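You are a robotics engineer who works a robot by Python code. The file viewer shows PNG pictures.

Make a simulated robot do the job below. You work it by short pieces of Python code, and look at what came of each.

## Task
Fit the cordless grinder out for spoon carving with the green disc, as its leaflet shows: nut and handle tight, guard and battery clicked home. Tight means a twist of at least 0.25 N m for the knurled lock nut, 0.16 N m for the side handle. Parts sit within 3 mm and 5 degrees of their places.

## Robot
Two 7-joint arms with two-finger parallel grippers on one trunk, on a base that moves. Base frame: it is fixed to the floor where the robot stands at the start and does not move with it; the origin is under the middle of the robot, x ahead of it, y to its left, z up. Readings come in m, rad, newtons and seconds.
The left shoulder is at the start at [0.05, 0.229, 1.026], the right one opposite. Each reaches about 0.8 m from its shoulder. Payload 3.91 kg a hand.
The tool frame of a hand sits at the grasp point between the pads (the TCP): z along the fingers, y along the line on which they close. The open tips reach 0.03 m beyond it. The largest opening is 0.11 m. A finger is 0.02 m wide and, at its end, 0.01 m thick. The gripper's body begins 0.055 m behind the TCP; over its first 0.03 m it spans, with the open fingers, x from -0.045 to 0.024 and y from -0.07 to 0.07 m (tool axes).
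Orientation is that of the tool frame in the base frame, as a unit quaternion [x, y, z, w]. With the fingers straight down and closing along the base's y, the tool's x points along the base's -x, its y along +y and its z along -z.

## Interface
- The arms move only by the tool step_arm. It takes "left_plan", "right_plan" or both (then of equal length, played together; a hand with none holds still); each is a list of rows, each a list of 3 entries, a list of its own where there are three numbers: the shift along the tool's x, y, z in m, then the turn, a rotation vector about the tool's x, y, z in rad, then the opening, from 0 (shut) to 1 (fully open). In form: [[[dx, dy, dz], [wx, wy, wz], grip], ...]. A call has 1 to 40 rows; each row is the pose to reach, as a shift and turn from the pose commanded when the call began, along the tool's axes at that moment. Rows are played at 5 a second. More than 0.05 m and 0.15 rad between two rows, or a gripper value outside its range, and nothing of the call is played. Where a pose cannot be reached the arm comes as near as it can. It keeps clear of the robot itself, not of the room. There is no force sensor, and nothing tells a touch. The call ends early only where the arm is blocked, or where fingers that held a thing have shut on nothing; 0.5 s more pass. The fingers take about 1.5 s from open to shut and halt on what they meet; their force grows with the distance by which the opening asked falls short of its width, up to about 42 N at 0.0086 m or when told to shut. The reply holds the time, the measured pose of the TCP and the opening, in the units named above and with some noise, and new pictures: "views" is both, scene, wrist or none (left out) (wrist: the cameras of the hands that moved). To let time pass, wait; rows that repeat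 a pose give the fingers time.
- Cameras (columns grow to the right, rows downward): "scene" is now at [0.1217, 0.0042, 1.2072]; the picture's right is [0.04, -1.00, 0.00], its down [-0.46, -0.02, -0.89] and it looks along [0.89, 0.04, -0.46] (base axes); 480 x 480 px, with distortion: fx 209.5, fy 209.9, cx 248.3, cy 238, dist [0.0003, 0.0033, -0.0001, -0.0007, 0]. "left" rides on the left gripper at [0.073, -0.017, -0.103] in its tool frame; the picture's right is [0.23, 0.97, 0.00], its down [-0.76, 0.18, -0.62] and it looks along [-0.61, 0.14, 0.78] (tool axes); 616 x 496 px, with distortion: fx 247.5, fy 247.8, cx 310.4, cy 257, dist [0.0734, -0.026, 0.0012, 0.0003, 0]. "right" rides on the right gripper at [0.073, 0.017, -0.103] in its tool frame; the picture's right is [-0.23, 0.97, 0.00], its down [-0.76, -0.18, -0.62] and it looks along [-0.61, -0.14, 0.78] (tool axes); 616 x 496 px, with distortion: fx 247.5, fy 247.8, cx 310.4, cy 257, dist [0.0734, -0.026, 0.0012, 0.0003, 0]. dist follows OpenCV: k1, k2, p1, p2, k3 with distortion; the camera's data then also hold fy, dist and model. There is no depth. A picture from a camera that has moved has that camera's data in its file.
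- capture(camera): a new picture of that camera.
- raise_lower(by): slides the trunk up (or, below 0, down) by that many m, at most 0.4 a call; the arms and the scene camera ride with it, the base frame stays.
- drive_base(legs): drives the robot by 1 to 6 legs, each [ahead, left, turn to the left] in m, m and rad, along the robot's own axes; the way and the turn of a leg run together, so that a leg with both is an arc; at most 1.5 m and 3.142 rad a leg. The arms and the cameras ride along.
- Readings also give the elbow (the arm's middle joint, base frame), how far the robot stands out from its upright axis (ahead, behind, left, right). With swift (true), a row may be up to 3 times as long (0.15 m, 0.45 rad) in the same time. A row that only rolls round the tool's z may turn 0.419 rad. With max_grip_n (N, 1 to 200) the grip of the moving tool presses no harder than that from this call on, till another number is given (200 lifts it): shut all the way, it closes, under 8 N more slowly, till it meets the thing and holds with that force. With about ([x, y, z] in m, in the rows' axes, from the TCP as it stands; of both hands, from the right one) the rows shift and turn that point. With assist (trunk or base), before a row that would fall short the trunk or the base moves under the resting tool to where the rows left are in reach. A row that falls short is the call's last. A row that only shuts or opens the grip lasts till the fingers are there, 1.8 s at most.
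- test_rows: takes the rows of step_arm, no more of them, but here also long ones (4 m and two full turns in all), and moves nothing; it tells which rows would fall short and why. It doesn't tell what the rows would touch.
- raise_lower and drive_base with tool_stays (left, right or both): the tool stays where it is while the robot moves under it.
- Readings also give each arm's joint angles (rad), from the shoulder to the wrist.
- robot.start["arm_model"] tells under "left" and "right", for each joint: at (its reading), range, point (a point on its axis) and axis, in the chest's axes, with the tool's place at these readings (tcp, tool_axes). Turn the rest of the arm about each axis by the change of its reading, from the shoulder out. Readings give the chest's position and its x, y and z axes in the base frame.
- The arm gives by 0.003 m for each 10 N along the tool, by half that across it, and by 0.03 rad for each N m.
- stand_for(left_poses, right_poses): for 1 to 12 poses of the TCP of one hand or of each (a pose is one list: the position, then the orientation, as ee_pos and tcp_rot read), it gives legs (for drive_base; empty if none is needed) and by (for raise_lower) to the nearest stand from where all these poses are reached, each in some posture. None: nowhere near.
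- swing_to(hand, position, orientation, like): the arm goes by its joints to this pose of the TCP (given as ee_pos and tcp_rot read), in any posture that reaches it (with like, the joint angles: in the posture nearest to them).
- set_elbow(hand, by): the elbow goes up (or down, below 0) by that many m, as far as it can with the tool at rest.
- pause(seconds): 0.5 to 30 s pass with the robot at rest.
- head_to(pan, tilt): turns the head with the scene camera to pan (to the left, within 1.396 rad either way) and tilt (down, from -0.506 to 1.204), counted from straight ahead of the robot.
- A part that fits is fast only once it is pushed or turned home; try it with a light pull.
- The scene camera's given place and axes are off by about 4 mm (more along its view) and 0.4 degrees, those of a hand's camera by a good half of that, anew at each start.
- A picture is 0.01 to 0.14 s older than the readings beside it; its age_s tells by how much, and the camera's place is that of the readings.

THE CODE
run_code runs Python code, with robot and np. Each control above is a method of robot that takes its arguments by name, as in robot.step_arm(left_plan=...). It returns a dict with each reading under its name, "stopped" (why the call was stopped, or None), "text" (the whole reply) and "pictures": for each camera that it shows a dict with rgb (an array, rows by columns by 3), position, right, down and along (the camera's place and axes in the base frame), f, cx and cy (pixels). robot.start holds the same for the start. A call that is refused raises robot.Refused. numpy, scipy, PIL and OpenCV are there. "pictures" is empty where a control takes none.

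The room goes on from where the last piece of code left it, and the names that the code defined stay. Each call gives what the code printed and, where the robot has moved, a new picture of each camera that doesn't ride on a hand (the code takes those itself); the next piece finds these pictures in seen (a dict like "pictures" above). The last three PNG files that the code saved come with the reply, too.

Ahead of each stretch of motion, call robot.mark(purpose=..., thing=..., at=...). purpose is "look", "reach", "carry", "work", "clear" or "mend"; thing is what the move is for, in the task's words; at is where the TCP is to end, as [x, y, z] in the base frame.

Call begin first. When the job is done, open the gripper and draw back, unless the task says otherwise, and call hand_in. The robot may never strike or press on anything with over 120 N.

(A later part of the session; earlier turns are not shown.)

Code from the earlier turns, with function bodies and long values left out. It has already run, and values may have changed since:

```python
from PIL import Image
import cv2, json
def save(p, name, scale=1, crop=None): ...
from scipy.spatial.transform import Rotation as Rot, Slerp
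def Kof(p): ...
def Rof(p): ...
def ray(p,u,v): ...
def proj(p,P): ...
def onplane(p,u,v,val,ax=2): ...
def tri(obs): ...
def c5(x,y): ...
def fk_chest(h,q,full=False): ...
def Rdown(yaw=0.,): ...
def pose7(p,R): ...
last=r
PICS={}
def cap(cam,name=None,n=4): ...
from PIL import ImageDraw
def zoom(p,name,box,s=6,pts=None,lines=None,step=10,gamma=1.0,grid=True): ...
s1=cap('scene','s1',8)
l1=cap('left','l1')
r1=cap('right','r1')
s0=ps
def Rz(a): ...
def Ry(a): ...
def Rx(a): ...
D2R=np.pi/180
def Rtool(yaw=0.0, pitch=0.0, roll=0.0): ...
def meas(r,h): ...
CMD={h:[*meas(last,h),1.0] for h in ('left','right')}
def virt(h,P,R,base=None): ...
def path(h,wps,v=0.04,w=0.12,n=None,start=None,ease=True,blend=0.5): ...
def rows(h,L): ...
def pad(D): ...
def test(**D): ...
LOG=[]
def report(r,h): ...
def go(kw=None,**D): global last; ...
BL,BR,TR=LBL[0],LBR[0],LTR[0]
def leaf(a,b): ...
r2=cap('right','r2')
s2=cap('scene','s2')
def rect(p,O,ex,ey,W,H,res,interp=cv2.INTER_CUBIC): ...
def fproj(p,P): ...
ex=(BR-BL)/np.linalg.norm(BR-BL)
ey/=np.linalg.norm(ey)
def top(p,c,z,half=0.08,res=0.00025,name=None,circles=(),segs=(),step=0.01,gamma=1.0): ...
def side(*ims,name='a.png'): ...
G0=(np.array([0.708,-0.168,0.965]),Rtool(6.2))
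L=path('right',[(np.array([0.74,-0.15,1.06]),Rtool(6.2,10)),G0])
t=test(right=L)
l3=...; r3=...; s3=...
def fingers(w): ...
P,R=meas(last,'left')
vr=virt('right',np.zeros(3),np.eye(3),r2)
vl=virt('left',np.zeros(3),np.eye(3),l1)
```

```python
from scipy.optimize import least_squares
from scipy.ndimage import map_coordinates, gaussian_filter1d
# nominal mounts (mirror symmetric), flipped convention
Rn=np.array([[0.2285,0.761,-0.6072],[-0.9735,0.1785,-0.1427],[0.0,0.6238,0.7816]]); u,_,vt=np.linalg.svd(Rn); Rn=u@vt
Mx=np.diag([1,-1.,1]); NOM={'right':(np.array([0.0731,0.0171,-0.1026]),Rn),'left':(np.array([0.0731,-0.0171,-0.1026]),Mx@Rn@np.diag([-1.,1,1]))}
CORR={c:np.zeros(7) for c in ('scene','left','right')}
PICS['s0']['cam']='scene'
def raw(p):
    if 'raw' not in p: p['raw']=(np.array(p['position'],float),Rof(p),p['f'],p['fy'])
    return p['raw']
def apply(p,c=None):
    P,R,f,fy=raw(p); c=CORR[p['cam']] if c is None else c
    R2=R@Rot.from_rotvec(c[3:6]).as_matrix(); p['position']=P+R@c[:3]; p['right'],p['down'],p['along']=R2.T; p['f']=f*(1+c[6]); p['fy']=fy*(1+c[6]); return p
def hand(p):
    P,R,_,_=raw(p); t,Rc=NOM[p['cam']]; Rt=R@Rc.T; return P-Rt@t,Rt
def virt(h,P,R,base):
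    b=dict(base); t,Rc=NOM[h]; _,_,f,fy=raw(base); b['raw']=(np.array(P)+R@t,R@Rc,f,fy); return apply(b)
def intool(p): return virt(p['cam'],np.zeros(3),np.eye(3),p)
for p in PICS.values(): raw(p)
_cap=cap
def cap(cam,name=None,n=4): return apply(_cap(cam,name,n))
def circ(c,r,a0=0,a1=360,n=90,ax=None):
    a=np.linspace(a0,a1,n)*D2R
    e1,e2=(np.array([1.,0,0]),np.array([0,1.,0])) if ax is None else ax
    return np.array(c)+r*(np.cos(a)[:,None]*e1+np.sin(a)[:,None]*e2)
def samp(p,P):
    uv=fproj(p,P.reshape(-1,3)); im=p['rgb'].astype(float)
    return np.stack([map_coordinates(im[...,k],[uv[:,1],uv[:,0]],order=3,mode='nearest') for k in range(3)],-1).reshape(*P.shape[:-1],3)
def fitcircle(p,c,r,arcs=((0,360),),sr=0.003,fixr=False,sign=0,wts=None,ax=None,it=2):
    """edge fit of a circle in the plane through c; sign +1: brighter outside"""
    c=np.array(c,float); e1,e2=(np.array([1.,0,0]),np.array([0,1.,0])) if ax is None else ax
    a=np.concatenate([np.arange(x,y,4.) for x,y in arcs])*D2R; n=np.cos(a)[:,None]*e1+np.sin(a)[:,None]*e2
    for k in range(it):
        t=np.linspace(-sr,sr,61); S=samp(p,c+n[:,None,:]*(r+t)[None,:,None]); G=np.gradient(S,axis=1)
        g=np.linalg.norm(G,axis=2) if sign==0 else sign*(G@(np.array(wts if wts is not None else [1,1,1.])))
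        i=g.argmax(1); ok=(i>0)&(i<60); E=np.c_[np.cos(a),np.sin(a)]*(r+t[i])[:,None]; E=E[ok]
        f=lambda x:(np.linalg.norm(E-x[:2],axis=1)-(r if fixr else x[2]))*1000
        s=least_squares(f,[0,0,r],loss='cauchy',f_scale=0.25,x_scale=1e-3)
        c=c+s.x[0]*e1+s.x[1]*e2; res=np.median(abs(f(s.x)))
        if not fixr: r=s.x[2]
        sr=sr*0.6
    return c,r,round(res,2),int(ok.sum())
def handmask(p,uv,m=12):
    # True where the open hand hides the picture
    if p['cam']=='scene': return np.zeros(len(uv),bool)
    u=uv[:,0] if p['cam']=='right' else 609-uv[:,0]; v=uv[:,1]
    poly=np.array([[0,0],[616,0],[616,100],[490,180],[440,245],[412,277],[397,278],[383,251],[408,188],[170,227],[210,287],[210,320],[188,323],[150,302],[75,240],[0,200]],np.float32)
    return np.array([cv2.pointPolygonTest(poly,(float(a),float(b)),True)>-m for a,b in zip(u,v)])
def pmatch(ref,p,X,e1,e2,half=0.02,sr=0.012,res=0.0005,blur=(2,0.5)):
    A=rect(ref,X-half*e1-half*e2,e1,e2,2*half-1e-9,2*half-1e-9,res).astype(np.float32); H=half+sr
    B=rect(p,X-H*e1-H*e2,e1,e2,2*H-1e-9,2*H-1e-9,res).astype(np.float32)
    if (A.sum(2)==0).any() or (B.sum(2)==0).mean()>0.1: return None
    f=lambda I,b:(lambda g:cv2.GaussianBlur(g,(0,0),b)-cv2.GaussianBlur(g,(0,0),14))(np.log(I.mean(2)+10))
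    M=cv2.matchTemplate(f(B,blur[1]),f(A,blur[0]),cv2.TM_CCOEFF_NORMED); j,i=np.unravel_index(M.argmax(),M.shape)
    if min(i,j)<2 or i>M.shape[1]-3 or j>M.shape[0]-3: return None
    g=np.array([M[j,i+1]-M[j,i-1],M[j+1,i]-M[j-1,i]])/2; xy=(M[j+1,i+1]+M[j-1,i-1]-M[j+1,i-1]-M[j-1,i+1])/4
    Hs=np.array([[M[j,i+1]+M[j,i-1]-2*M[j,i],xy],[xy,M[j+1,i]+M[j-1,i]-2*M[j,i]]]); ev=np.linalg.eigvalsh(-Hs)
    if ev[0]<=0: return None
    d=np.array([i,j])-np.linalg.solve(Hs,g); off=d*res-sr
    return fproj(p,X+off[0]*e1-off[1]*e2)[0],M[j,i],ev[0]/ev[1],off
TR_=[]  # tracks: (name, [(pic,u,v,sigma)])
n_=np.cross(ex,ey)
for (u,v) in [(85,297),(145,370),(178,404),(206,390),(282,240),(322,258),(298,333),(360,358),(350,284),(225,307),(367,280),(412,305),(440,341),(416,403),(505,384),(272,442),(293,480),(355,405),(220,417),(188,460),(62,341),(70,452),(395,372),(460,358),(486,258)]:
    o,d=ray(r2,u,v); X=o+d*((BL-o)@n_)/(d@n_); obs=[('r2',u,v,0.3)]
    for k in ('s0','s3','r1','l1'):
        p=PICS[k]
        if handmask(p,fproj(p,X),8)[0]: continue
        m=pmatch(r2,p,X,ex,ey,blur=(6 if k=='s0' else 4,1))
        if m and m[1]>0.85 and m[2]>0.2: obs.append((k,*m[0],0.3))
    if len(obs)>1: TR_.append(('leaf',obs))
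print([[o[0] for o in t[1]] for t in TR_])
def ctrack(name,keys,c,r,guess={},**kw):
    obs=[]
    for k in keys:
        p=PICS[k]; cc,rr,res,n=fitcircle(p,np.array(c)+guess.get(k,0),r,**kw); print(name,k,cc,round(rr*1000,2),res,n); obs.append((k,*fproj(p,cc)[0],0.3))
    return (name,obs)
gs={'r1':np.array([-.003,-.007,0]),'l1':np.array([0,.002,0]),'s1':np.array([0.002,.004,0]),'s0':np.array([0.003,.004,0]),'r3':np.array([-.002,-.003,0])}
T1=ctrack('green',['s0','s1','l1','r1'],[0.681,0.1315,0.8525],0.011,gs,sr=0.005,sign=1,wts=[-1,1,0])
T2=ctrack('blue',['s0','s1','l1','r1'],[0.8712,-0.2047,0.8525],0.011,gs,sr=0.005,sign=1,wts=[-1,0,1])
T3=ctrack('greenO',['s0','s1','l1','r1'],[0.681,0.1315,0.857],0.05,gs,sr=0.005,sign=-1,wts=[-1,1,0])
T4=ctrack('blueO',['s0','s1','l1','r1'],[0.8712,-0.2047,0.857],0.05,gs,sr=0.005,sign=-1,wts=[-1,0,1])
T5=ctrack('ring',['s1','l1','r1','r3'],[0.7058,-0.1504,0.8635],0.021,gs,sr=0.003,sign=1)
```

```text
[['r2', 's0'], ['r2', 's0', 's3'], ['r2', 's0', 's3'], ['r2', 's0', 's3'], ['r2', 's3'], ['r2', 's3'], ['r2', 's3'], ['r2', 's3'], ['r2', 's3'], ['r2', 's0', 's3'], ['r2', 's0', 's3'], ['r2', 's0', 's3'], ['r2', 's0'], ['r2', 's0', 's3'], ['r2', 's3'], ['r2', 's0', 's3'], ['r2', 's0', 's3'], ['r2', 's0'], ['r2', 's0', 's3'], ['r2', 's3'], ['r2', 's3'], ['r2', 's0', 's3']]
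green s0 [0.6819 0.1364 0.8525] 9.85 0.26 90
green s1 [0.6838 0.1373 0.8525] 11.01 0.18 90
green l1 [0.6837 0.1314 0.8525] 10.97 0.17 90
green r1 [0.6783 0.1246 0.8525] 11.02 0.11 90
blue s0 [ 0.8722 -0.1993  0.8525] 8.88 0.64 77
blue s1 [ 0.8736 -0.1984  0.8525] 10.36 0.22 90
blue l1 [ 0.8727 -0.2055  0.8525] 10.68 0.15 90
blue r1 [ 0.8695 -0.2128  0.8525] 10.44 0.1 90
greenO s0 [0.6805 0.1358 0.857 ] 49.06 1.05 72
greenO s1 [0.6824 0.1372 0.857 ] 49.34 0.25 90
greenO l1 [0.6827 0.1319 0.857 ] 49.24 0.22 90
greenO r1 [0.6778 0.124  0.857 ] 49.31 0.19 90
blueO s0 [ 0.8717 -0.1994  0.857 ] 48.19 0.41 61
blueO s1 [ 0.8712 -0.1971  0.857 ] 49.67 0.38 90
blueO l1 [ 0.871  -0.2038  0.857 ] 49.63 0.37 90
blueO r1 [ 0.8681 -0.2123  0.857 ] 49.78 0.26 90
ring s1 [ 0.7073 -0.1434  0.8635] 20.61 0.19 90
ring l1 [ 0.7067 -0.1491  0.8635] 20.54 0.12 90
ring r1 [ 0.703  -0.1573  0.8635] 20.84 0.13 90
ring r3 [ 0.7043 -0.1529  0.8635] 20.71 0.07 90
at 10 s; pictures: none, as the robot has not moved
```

```python
def drop(T,k): return (T[0],[o for o in T[1] if o[0]!=k])
TR_+= [T1,T2,drop(T3,'s0'),T4,T5]
# a few corners
TR_.append(('FR',[('s0',*c5(1168,935),0.7),('r1',443,373.5,0.7),('r3',580.3,481.5,0.7)]))
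TR_.append(('FL',[('s0',*c5(35,960),0.7),('l1',274.3,394,.7),('r1',133.3,462.8,.7),('s1',183.5,463,.7)]))
FING={'right':('r2',[(208.3,286.5),(208.3,317.0),(385.4,251.0),(398.5,275.3)]),'left':('l1',[(225.3,248.0),(211.8,273.2),(399.2,284.5),(399.3,315)])}
def BA(verbose=True):
    cams=('scene','left','right'); X0=np.array([tri([(PICS[o[0]],o[1],o[2]) for o in t[1]])[0] for t in TR_])
    by={}
    for i,t in enumerate(TR_):
        for o in t[1]: by.setdefault(o[0],[]).append((i,o[1],o[2],o[3]))
    by={k:np.array(v) for k,v in by.items()}
    sig={'scene':np.r_[[.003]*2,.005,[.005]*3,.003],'left':np.r_[[.002]*2,.003,[.003]*3,.003]}; sig['right']=sig['left']
    def f(x,show=False):
        C={c:x[7*i:7*i+7] for i,c in enumerate(cams)}; hw,zt=x[21:23]; X=x[23:].reshape(-1,3); R=[C[c]/sig[c] for c in cams]+[[(hw-.0097)/.0004,(zt-.03)/.0004]]
        for h,(k,uv) in FING.items():
            v=dict(PICS[k]); v['raw']=(*NOM[h],*raw(PICS[k])[2:]); apply(v,C[h])
            e=fproj(v,np.array([[-hw,.055,zt],[hw,.055,zt],[-hw,-.055,zt],[hw,-.055,zt]]))-uv; R.append(e.ravel()/0.4)
            if show: print('fingers',h,np.round(e.ravel(),1))
        for k,o in by.items():
            v=apply(dict(PICS[k]),C[PICS[k]['cam']]); e=fproj(v,X[o[:,0].astype(int)])-o[:,1:3]; R.append((e/o[:,3:4]).ravel())
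            if show: print(k,len(e),'mean',np.round(e.mean(0),2),'rms',np.round(np.sqrt((e**2).mean()),2))
        return np.concatenate(R)
    s=least_squares(f,np.r_[CORR['scene'],CORR['left'],CORR['right'],.0097,.03,X0.ravel()],loss='soft_l1',f_scale=2,x_scale=1e-3)
    f(s.x,verbose); sd=np.sqrt(np.diag(np.linalg.pinv(s.jac.T@s.jac)))
    for i,c in enumerate(cams): CORR[c]=s.x[7*i:7*i+7].copy(); print(c,np.round(CORR[c]*1000,1),np.round(sd[7*i:7*i+7]*1000,1))
    print(s.x[21:23])
    for p in PICS.values(): apply(p)
    X=s.x[23:].reshape(-1,3); out={}
    for i,t in enumerate(TR_):
        if t[0] not in('leaf','tab'): print(t[0],X[i],np.round(sd[23+3*i:26+3*i]*1000,1)); out[t[0]]=X[i]
    return out
PT=BA()
```

```text
fingers right [ 0.6 -0.1 -0.1  0.2 -0.4 -0.3 -0.   0.2]
fingers left [-0.1  0.8  0.1 -0.  -0.  -0.2  0.1 -0.3]
r2 22 mean [0.01 0.01] rms 0.03
s0 19 mean [0.02 0.03] rms 0.15
s3 19 mean [-0.03 -0.05] rms 0.1
s1 6 mean [0.09 0.11] rms 0.16
l1 6 mean [-0.09 -0.04] rms 0.2
r1 7 mean [-0.08 -0.16] rms 0.38
r3 2 mean [ 0.04 -0.02] rms 0.15
scene [ 5.  -1.5 -2.6 -1.8  1.8 -2.2  1.2] [1.4 1.3 1.5 1.8 1.9 1.3 2.6]
left [ 0.2 -0.9  1.8 -3.5  0.7 -3.6 -2.4] [0.3 0.4 0.6 1.6 1.3 1.3 2.8]
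right [  1.4  -1.1   2.9   2.6 -10.6   3.    0.4] [0.2 0.4 0.6 1.2 1.1 1.2 2.4]
[0.0093 0.0295]
green [0.6835 0.13   0.8518] [0.8 0.6 1.3]
blue [ 0.8734 -0.2066  0.8533] [1.4 1.1 1.7]
greenO [0.6835 0.1299 0.8535] [1.1 0.6 2.3]
blueO [ 0.8726 -0.2061  0.8567] [1.4 1.1 1.7]
ring [ 0.7079 -0.1523  0.8618] [0.5 0.3 1.2]
FR [ 0.5996 -0.327   0.8448] [0.5 1.4 1.8]
FL [0.5481 0.2863 0.8484] [0.9 1.2 2.3]
at 10 s; pictures: none, as the robot has not moved
```

```python
ci=fitcircle(r3,[0.7079,-0.1523,0.862],0.0207,sr=0.0015,sign=1);print('ring in',ci)
print('ring out',fitcircle(r3,ci[0],0.0255,arcs=((0,170),),sr=0.0015))
print('wall top out',fitcircle(r3,[*ci[0][:2],0.884],0.060,arcs=((190,360),),sr=0.003))
c=ci[0]
def at(c,z): return np.array([c[0],c[1],z])
zoom(r3,'a.png',(240,240,430,430),6,lines=[circ(c,ci[1]),circ(at(c,.850),ci[1]),circ(c,.0258),circ(at(c,.884),.060,186,366),circ(at(c,.884),.0575,186,366)])
sp=tri([(s0,*c5(268,542)),(l1,342.8,253),(s1,241,296.5)]);print(sp)
side(zoom(s0,None,(180,192,240,245),14),zoom(l1,None,(320,243,373,296),14),name='b.png')
```

```text
ring in (array([ 0.7076, -0.1523,  0.862 ]), np.float64(0.020746974230822023), np.float64(0.09), 90)
ring out (array([ 0.7076, -0.1522,  0.862 ]), np.float64(0.025734040597523836), np.float64(0.07), 42)
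wall top out (array([ 0.7082, -0.1523,  0.884 ]), np.float64(0.05839401288096072), np.float64(0.02), 43)
(array([0.8255, 0.2223, 0.9933]), [array([ 0. , -0.2]), array([ 0.1, -0.8]), array([-0. ,  0.9])])
at 10 s; pictures: a.png, b.png
```

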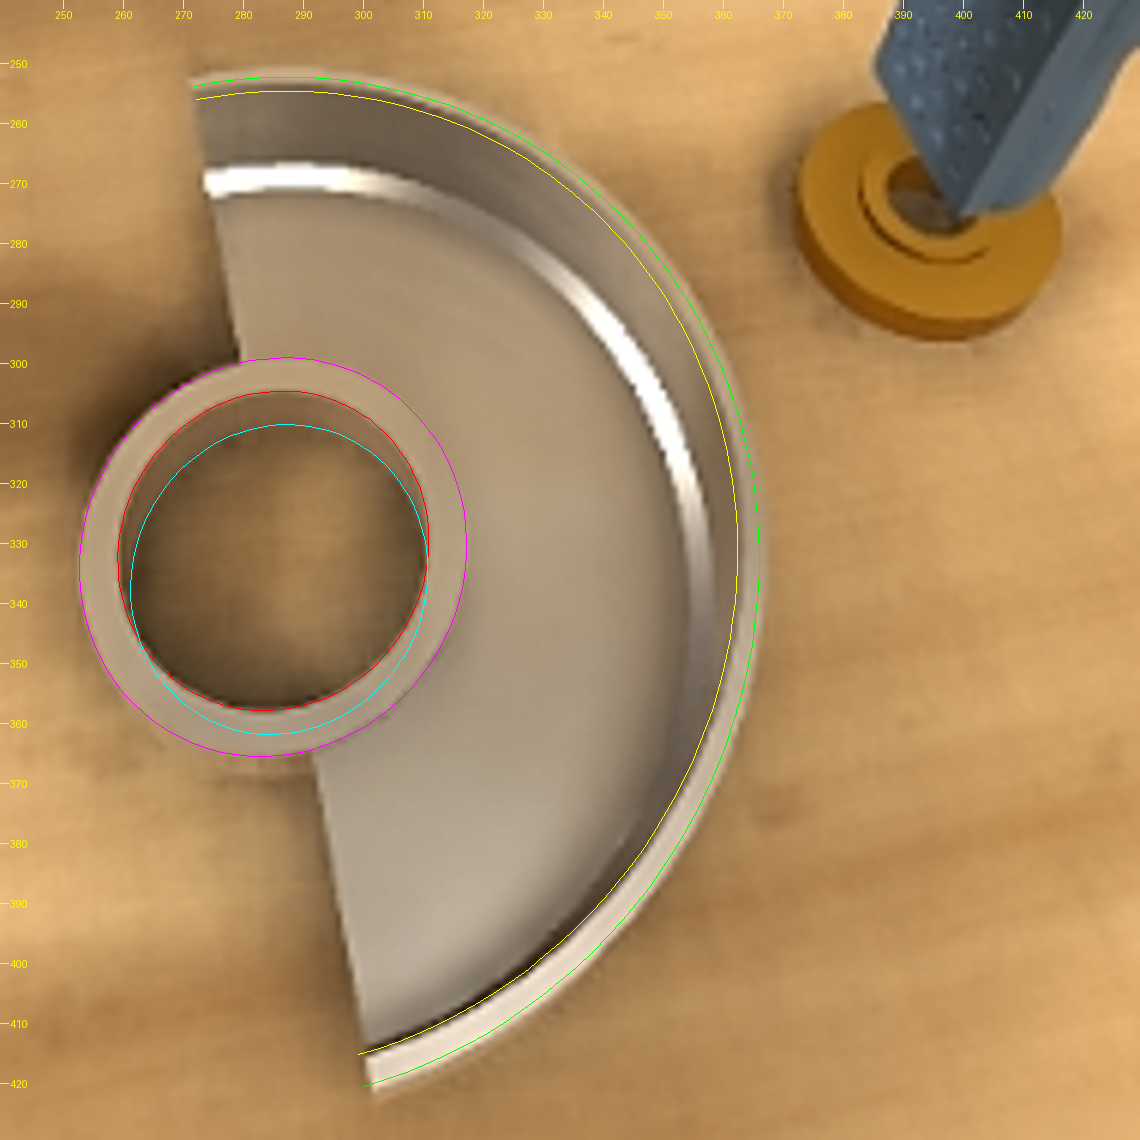

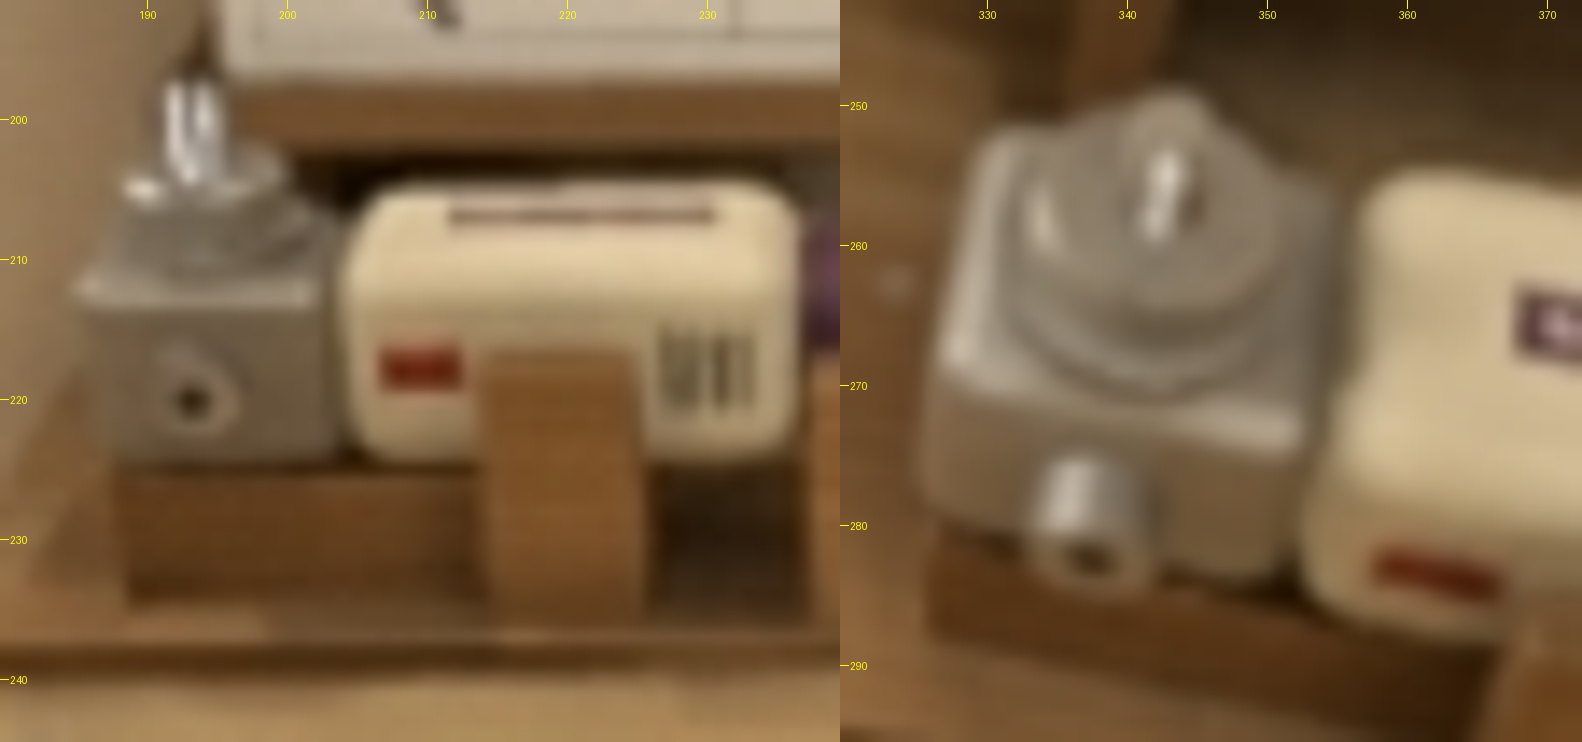

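```python
a,b=onplane(r3,271.3,253,.885),onplane(r3,301.7,423,.885); gyaw=np.degrees(np.arctan2(*(a-b)[[1,0]])); print(a,b,gyaw)
def sync(p):
    P,R=hand(p); h=p['cam']; print('sync',h,np.round((P-CMD[h][0])*1000,1),np.round(Rot.from_matrix(R@CMD[h][1].T).as_rotvec()*1000,1)); CMD[h][0],CMD[h][1]=P,R
sync(r3); sync(l3)
Rg=Rtool(gyaw); Pg=at(c,0.8825)-0.0179*Rg[:,1]; print(Pg)
L=path('right',[(at(Pg,0.93),Rg,0.95),(Pg,Rg,0.93)],v=0.03); L.append((Pg,Rg,0.0))
robot.mark(purpose="reach", thing="guard", at=Pg.tolist())
go(right=L)
r4=cap('right','r4'); print(hand(r4))
zoom(r4,'a.png',(0,170,616,496),2.8,step=20)
```

```text
[ 0.7676 -0.1457  0.885 ] [ 0.6467 -0.1594  0.885 ] 6.473367784843375
sync right [ 1.8 -1.  -1.5] [-1.6  1.8 -0.1]
sync left [ 0.8 -0.9 -0.2] [ 0.9  0.1 -0.1]
[ 0.7096 -0.1701  0.8825]
right t 13.3 pos [ 0.7101 -0.1699  0.8838] err mm [0.5 0.2 1.3] rot err(base) mrad [0.  0.  3.1] open 0.0 
   q [-1.03   2.206  0.367  1.92  -1.48   0.77  -2.429] elbow [ 0.5514 -0.31    1.2864] chest [0.2944 0.1451 1.2049] stopped None
(array([ 0.7096, -0.1704,  0.8822]), array([[-0.993 , -0.1181,  0.0005],
       [-0.1181,  0.993 ,  0.0011],
       [-0.0006,  0.001 , -1.    ]]))
at 13 s; pictures: scene, a.png
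```

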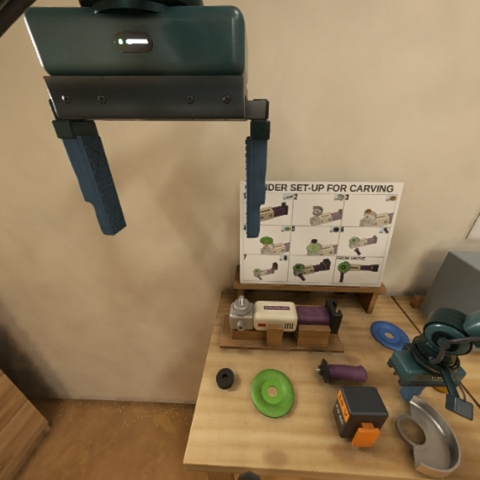

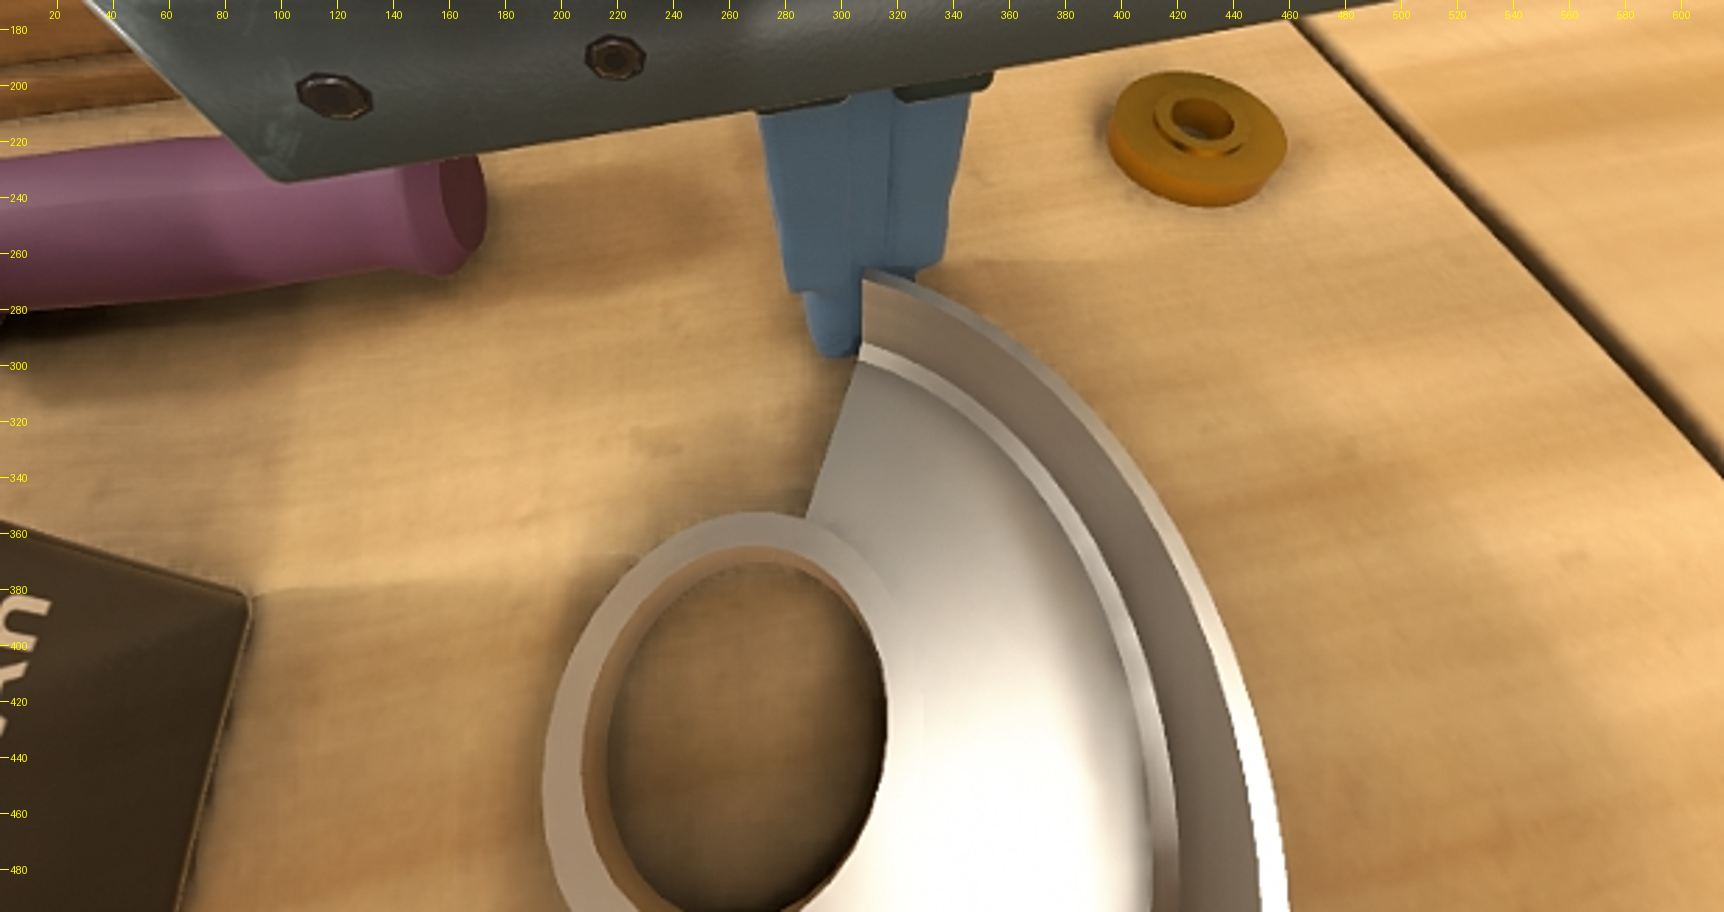

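```python
s4=cap('scene','s4'); l4=cap('left','l4')
g0=onplane(r4,262,425,.862); print(g0)
ci=fitcircle(r4,g0,0.0207,arcs=((-120,120),),sr=0.002);print('ring in',ci)
co=fitcircle(r4,g0,0.0257,arcs=((-10,130),),sr=0.002);print('ring out',co)
print('l4',fitcircle(l4,ci[0],0.0207,sr=0.003,sign=1)); print('s4',fitcircle(s4,ci[0],0.0207,sr=0.003,sign=1))
side(top(r4,(0.66,-0.18),0.862,0.1),top(l4,(0.66,-0.18),0.862,0.1))
side(zoom(r3,None,(365,245,425,305),12),zoom(r4,None,(390,185,465,250),11),name='b.png')
```

```text
[ 0.6447 -0.1469  0.862 ]
ring in (array([ 0.6446, -0.1473,  0.862 ]), np.float64(0.020587646078786503), np.float64(0.04), 60)
ring out (array([ 0.6446, -0.1473,  0.862 ]), np.float64(0.025496868031120837), np.float64(0.04), 35)
l4 (array([ 0.6447, -0.1444,  0.862 ]), np.float64(0.020614517442424457), np.float64(0.13), 90)
s4 (array([ 0.6443, -0.1452,  0.862 ]), np.float64(0.02084682320980314), np.float64(0.16), 87)
at 13 s; pictures: a.png, b.png
```

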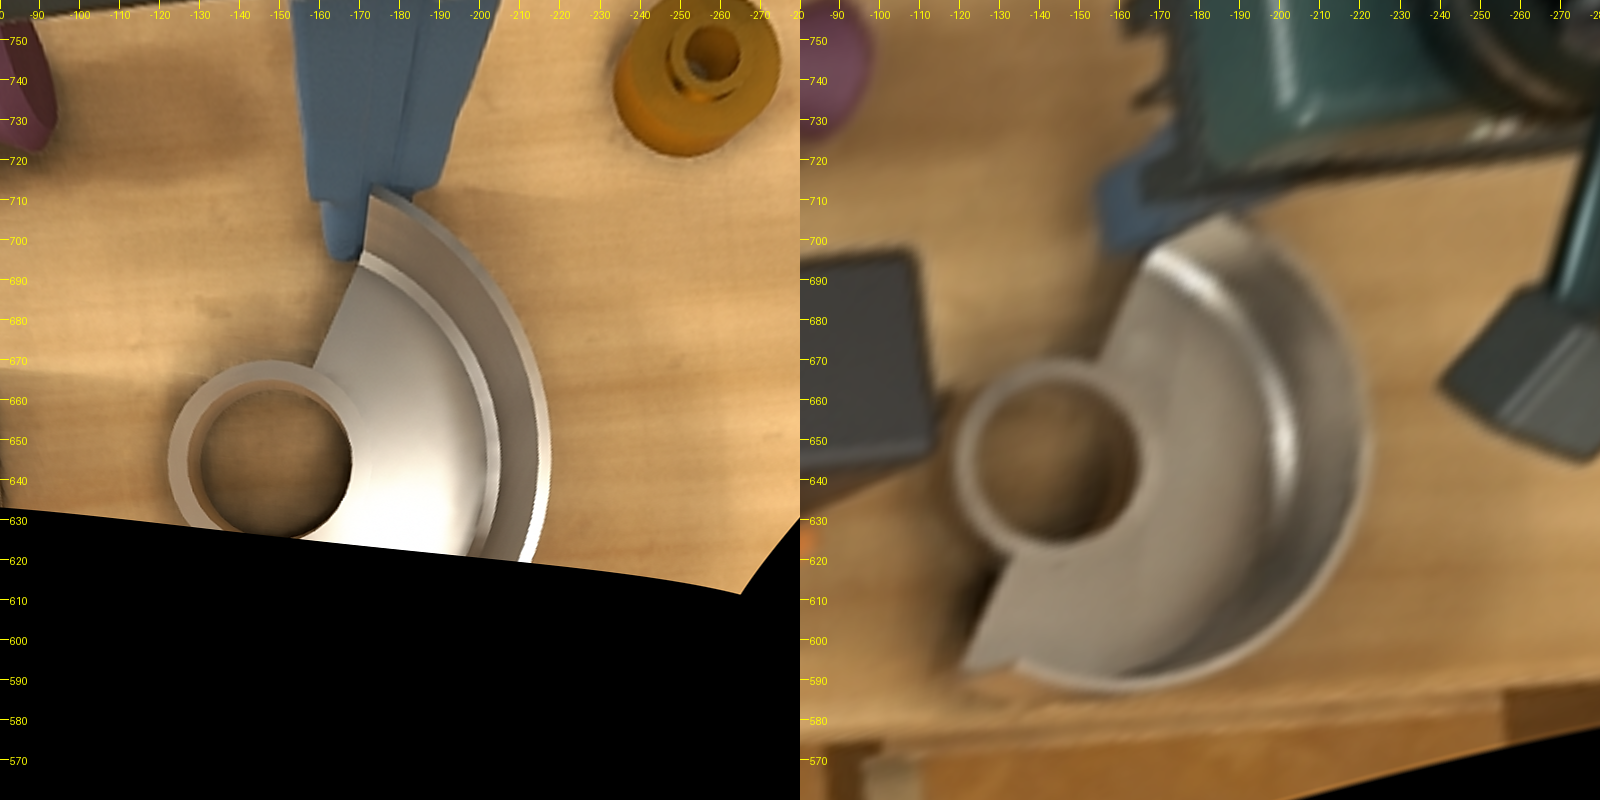

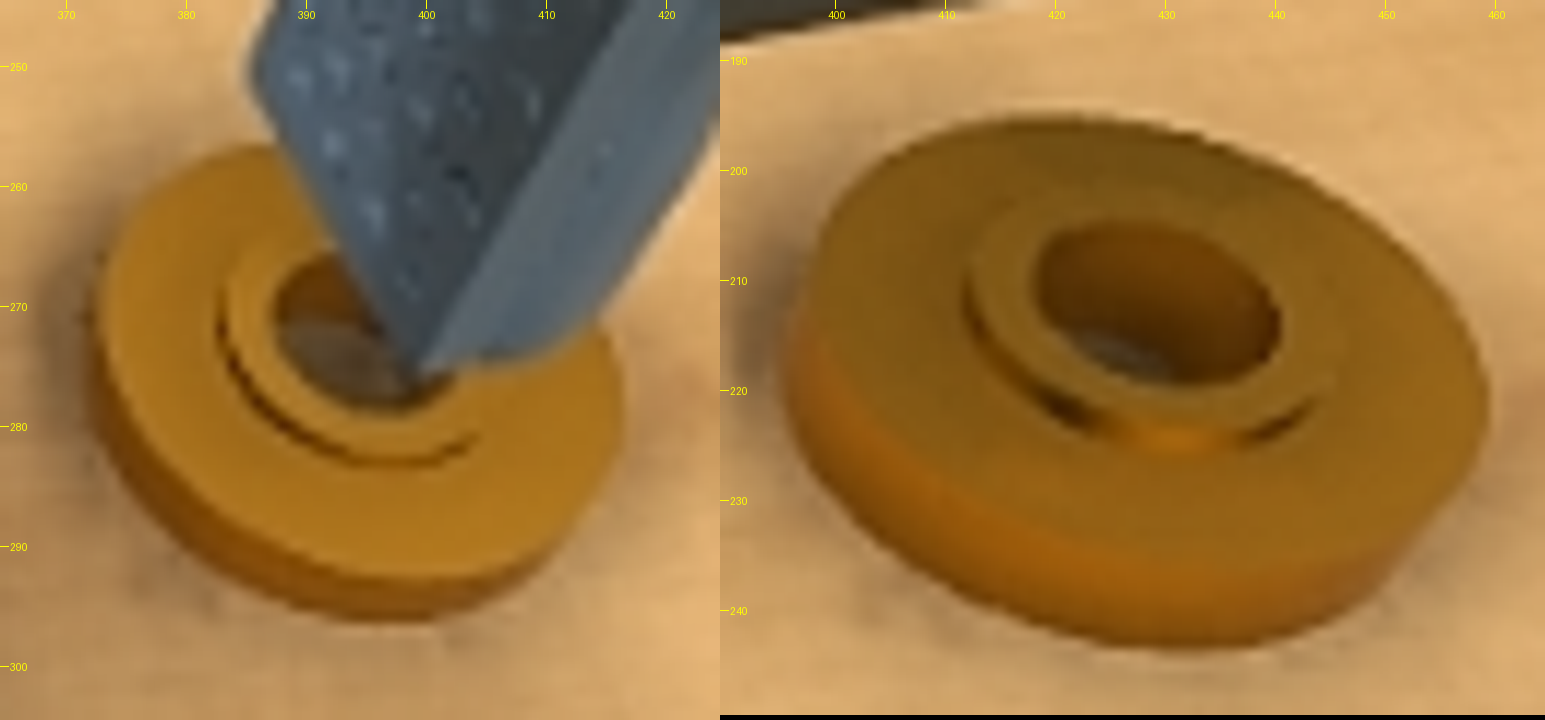

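```python
def addc(name,specs,c,r,**kw):
    obs=[]
    for k,arcs in specs:
        p=PICS[k]; cc,rr,res,n=fitcircle(p,c,r,arcs=arcs or ((0,360),),**kw); print(name,k,cc,round(rr*1000,2),res,n); obs.append((k,*fproj(p,cc)[0],0.3))
    print('  ->',tri([(PICS[o[0]],o[1],o[2]) for o in obs]))
    return (name,obs)
Ta=addc('ring2',[('r4',((-120,120),)),('l4',None),('s4',None)],[0.6446,-0.1463,0.862],0.0207,sr=0.0025,sign=1)
Tb=addc('flhole',[('r4',None),('r3',((30,220),)),('r1',None),('l1',None),('s1',None)],[0.7465,-0.2583,0.862],0.007,sr=0.002,sign=1,it=3)
TR_+=[Ta,Tb]
# wood features on the bench between the close pictures
e1,e2=np.array([0,-1.,0]),np.array([1.,0,0]); nt=0
for x,y in [(0.77,-0.125),(0.75,-0.115),(0.77,-0.22),(0.79,-0.23),(0.70,-0.25),(0.68,-0.26),(0.66,-0.25),(0.65,-0.28),(0.69,-0.285),(0.72,-0.29),(0.67,-0.36),(0.70,-0.37),(0.74,-0.36),(0.65,-0.40),(0.7,-0.42)]:
    X=np.array([x,y,0.848]); m=pmatch(r4,r3,X,e1,e2,half=0.012,sr=0.004,res=0.0004,blur=(1.5,0.5))
    if m:
        T=tri([(r4,*fproj(r4,X)[0]),(r3,*m[0])]); print(x,y,np.round(m[1:3],2),T)
PT=BA()
```

```text
ring2 r4 [ 0.6446 -0.1473  0.862 ] 20.59 0.04 59
ring2 l4 [ 0.6446 -0.1444  0.862 ] 20.61 0.12 90
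ring2 s4 [ 0.6442 -0.1452  0.862 ] 20.84 0.15 89
  -> (array([ 0.6453, -0.1467,  0.8589]), [array([-0.4, -1.4]), array([0.3, 0.2]), array([-0. ,  0.2])])
flhole r4 [ 0.7467 -0.258   0.862 ] 7.03 0.07 90
flhole r3 [ 0.7479 -0.2576  0.862 ] 7.04 0.05 48
flhole r1 [ 0.7499 -0.2587  0.862 ] 6.98 0.18 90
flhole l1 [ 0.7488 -0.2582  0.862 ] 6.76 0.17 90
flhole s1 [ 0.7491 -0.2592  0.862 ] 6.88 0.21 81
  -> (array([ 0.7498, -0.2598,  0.8597]), [array([-0.6, -1.1]), array([ 0.9, -0.8]), array([0.2, 0.4]), array([-0.1, -0.1]), array([-0.3,  0.3])])
0.77 -0.125 [0.52 0.08] (array([ 0.7682, -0.1246,  0.8496]), [array([-1.2,  0.4]), array([ 0.9, -0.3])])
0.75 -0.115 [0.78 0.34] (array([ 0.7553, -0.1121,  0.8413]), [array([-0.8,  0.3]), array([ 0.5, -0.3])])
0.79 -0.23 [0.42 0.1 ] (array([ 0.7903, -0.2318,  0.8474]), [array([1.9, 0.2]), array([-1.4, -0.2])])
0.7 -0.25 [0.49 0.58] (array([ 0.698 , -0.2466,  0.853 ]), [array([-0.6, -0.4]), array([0.4, 0.3])])
0.68 -0.26 [0.76 0.52] (array([ 0.6782, -0.2558,  0.8539]), [array([-0.2, -0.2]), array([0.1, 0.1])])
0.66 -0.25 [0.85 0.25] (array([ 0.6589, -0.2457,  0.8547]), [array([-0.1, -0.1]), array([0. , 0.1])])
0.65 -0.28 [0.76 0.45] (array([ 0.6495, -0.2763,  0.8523]), [array([0.2, 0.3]), array([-0.1, -0.2])])
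0.72 -0.29 [0.79 0.34] (array([ 0.7183, -0.2869,  0.8512]), [array([-0.5, -0.3]), array([0.3, 0.2])])
0.74 -0.36 [0.97 0.17] (array([ 0.7397, -0.359 ,  0.8486]), [array([-0.3, -0.2]), array([0.2, 0.2])])
fingers right [ 0.6 -0.1 -0.   0.2 -0.5 -0.3 -0.1  0.2]
fingers left [-0.1  0.8  0.1 -0.  -0.  -0.2  0.1 -0.3]
r2 22 mean [0.01 0.01] rms 0.03
s0 19 mean [0.03 0.04] rms 0.15
s3 19 mean [-0.02 -0.07] rms 0.1
s1 7 mean [0.08 0.13] rms 0.19
l1 7 mean [-0.09 -0.04] rms 0.19
r1 8 mean [-0.12 -0.19] rms 0.44
r3 3 mean [0.35 0.07] rms 0.39
r4 2 mean [-0.19 -0.12] rms 0.21
l4 1 mean [0.08 0.06] rms 0.07
s4 1 mean [-0.07  0.1 ] rms 0.09
scene [ 4.9 -1.5 -3.1 -2.1  1.8 -1.6  1.1] [1.3 1.2 1.4 1.7 1.7 1.1 2.5]
left [ 0.2 -1.3  1.7 -4.8  0.3 -3.4 -2.6] [0.2 0.4 0.6 1.5 1.2 1.2 2.8]
right [  1.4  -1.4   2.9   1.2 -10.2   2.9  -0.7] [0.2 0.4 0.6 1.1 1.  1.  2.4]
[0.0093 0.0293]
green [0.6827 0.13   0.8521] [0.8 0.5 1.3]
blue [ 0.8728 -0.2066  0.8532] [1.3 1.  1.6]
greenO [0.6827 0.1299 0.8539] [1.  0.5 2.3]
blueO [ 0.872  -0.2062  0.8565] [1.3 1.1 1.6]
ring [ 0.7075 -0.1524  0.8619] [0.4 0.3 1. ]
FR [ 0.5993 -0.3275  0.8445] [0.5 1.4 1.8]
FL [0.5473 0.2864 0.849 ] [0.8 1.1 2.3]
ring2 [ 0.6449 -0.1468  0.8585] [0.2 0.2 0.9]
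flhole [ 0.7488 -0.2595  0.8601] [0.7 0.7 1.1]
at 13 s; pictures: none, as the robot has not moved
```

```python
sync(r4)
c=np.array([0.6447,-0.147,0.86]); Rg=Rtool(-25); Pg=at(c,0.8965)-0.060*Rg[:,1]; print(Pg)
P0,R0,_=CMD['right']
L=path('right',[(P0+[0.006,0,0.012],R0,0.0),(P0+[0.004,0,0.055],R0,0.1),(at(Pg,0.94),Rg,0.22),(Pg,Rg,0.22)],v=0.025,w=0.12); L.append((Pg,Rg,0.0))
t=test(right=L)
if 'every row' in t['text']:
    robot.mark(purpose="mend", thing="guard", at=Pg.tolist())
    go(right=L)
    r5=cap('right','r5'); l5=cap('left','l5'); print(hand(r5))
    zoom(r5,'a.png',(0,170,616,496),2.8,step=20)
```

```text
sync right [-0.1 -0.3 -0.3] [ 1.1 -0.5  5.4]
[ 0.6193 -0.2014  0.8965]
TEST 12 every row is in reach
right t 16.8 pos [ 0.6184 -0.1999  0.8969] err mm [-0.9  1.5  0.4] rot err(base) mrad [ 3.5 -2.8 -5.1] open 0.0045 
   q [-0.579  1.843 -0.009  2.217 -1.759  0.949 -1.836] elbow [ 0.4422 -0.3764  1.2643] chest [0.2942 0.1451 1.2049] stopped None
(array([ 0.6186, -0.2004,  0.8963]), array([[-0.9049,  0.4255,  0.0007],
       [ 0.4255,  0.9049,  0.0041],
       [ 0.0011,  0.004 , -1.    ]]))
at 17 s; pictures: scene, a.png
```

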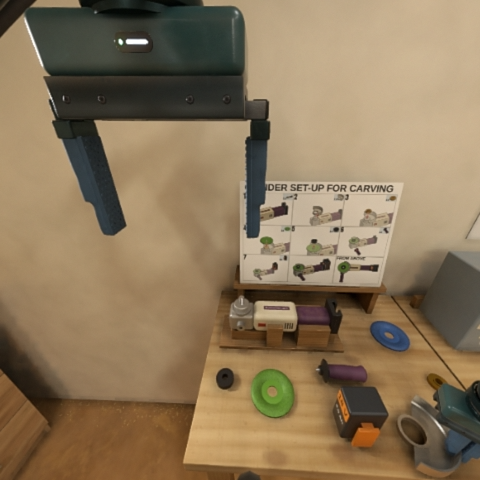

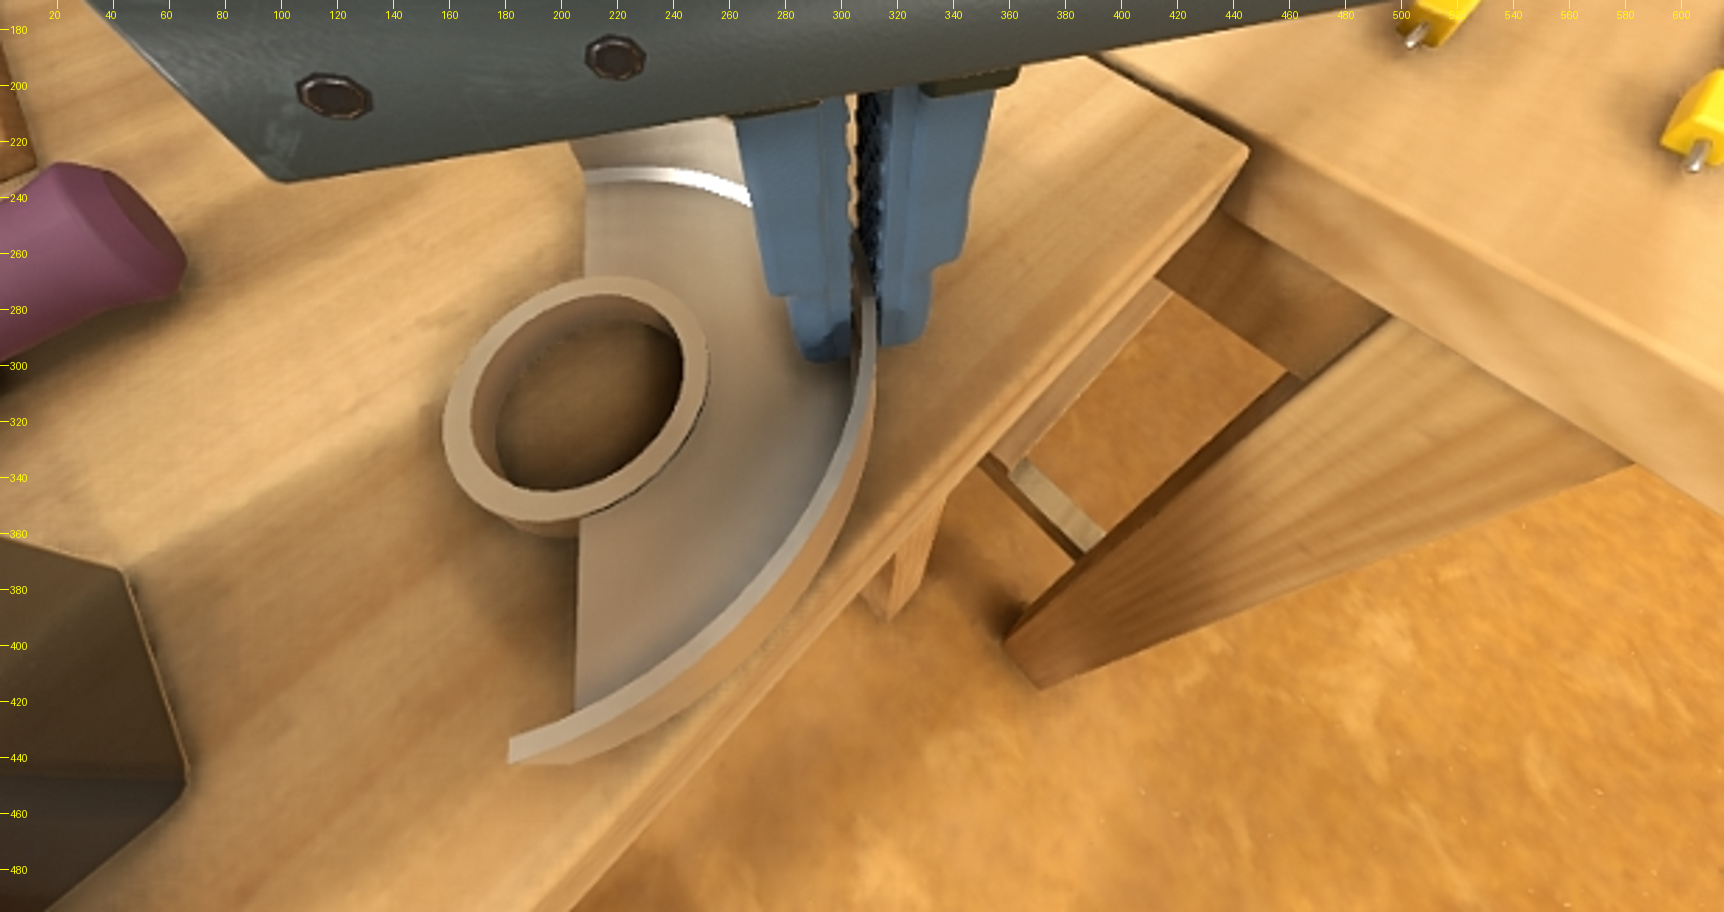

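```python
GY=4.8; SP=np.array([0.8255,0.2223,0.995])
Rh=Rtool(GY); Ph=at(SP,1.062)-0.060*Rh[:,1]
P0,R0,_=CMD['right']
LR=path('right',[(at(P0,0.99),R0),(np.array([0.68,-0.13,1.065]),Rtool(-15)),(Ph,Rh)],v=0.038,blend=1.0)
W=(np.array([0.79,0.345,1.015]),Rtool(-75,40))
LL=path('left',[(np.array([0.72,0.36,1.14]),Rtool(-50,27)),W],n=len(LR),blend=2)
t=test(right=LR,left=LL)
```

```text
TEST 17 left hand would fall short: row 12, 13, 14, 15, 16, 17 (row 12: joint 7 at its end (1 is at the shoulder); short by 0.019 m and 0.087 rad; another posture of the arm reaches the last pose; with assist the robot looks for a place from which the rows are in reach)
right hand would fall short: row 13, 14, 15, 16, 17 (row 13: joint 1, 2 at its end (1 is at the shoulder); short by 0.024 m and 0.017 rad; another posture of the arm reaches the last pose; with assist the robot looks for a place from which the rows are in reach)
at 17 s; pictures: scene
```

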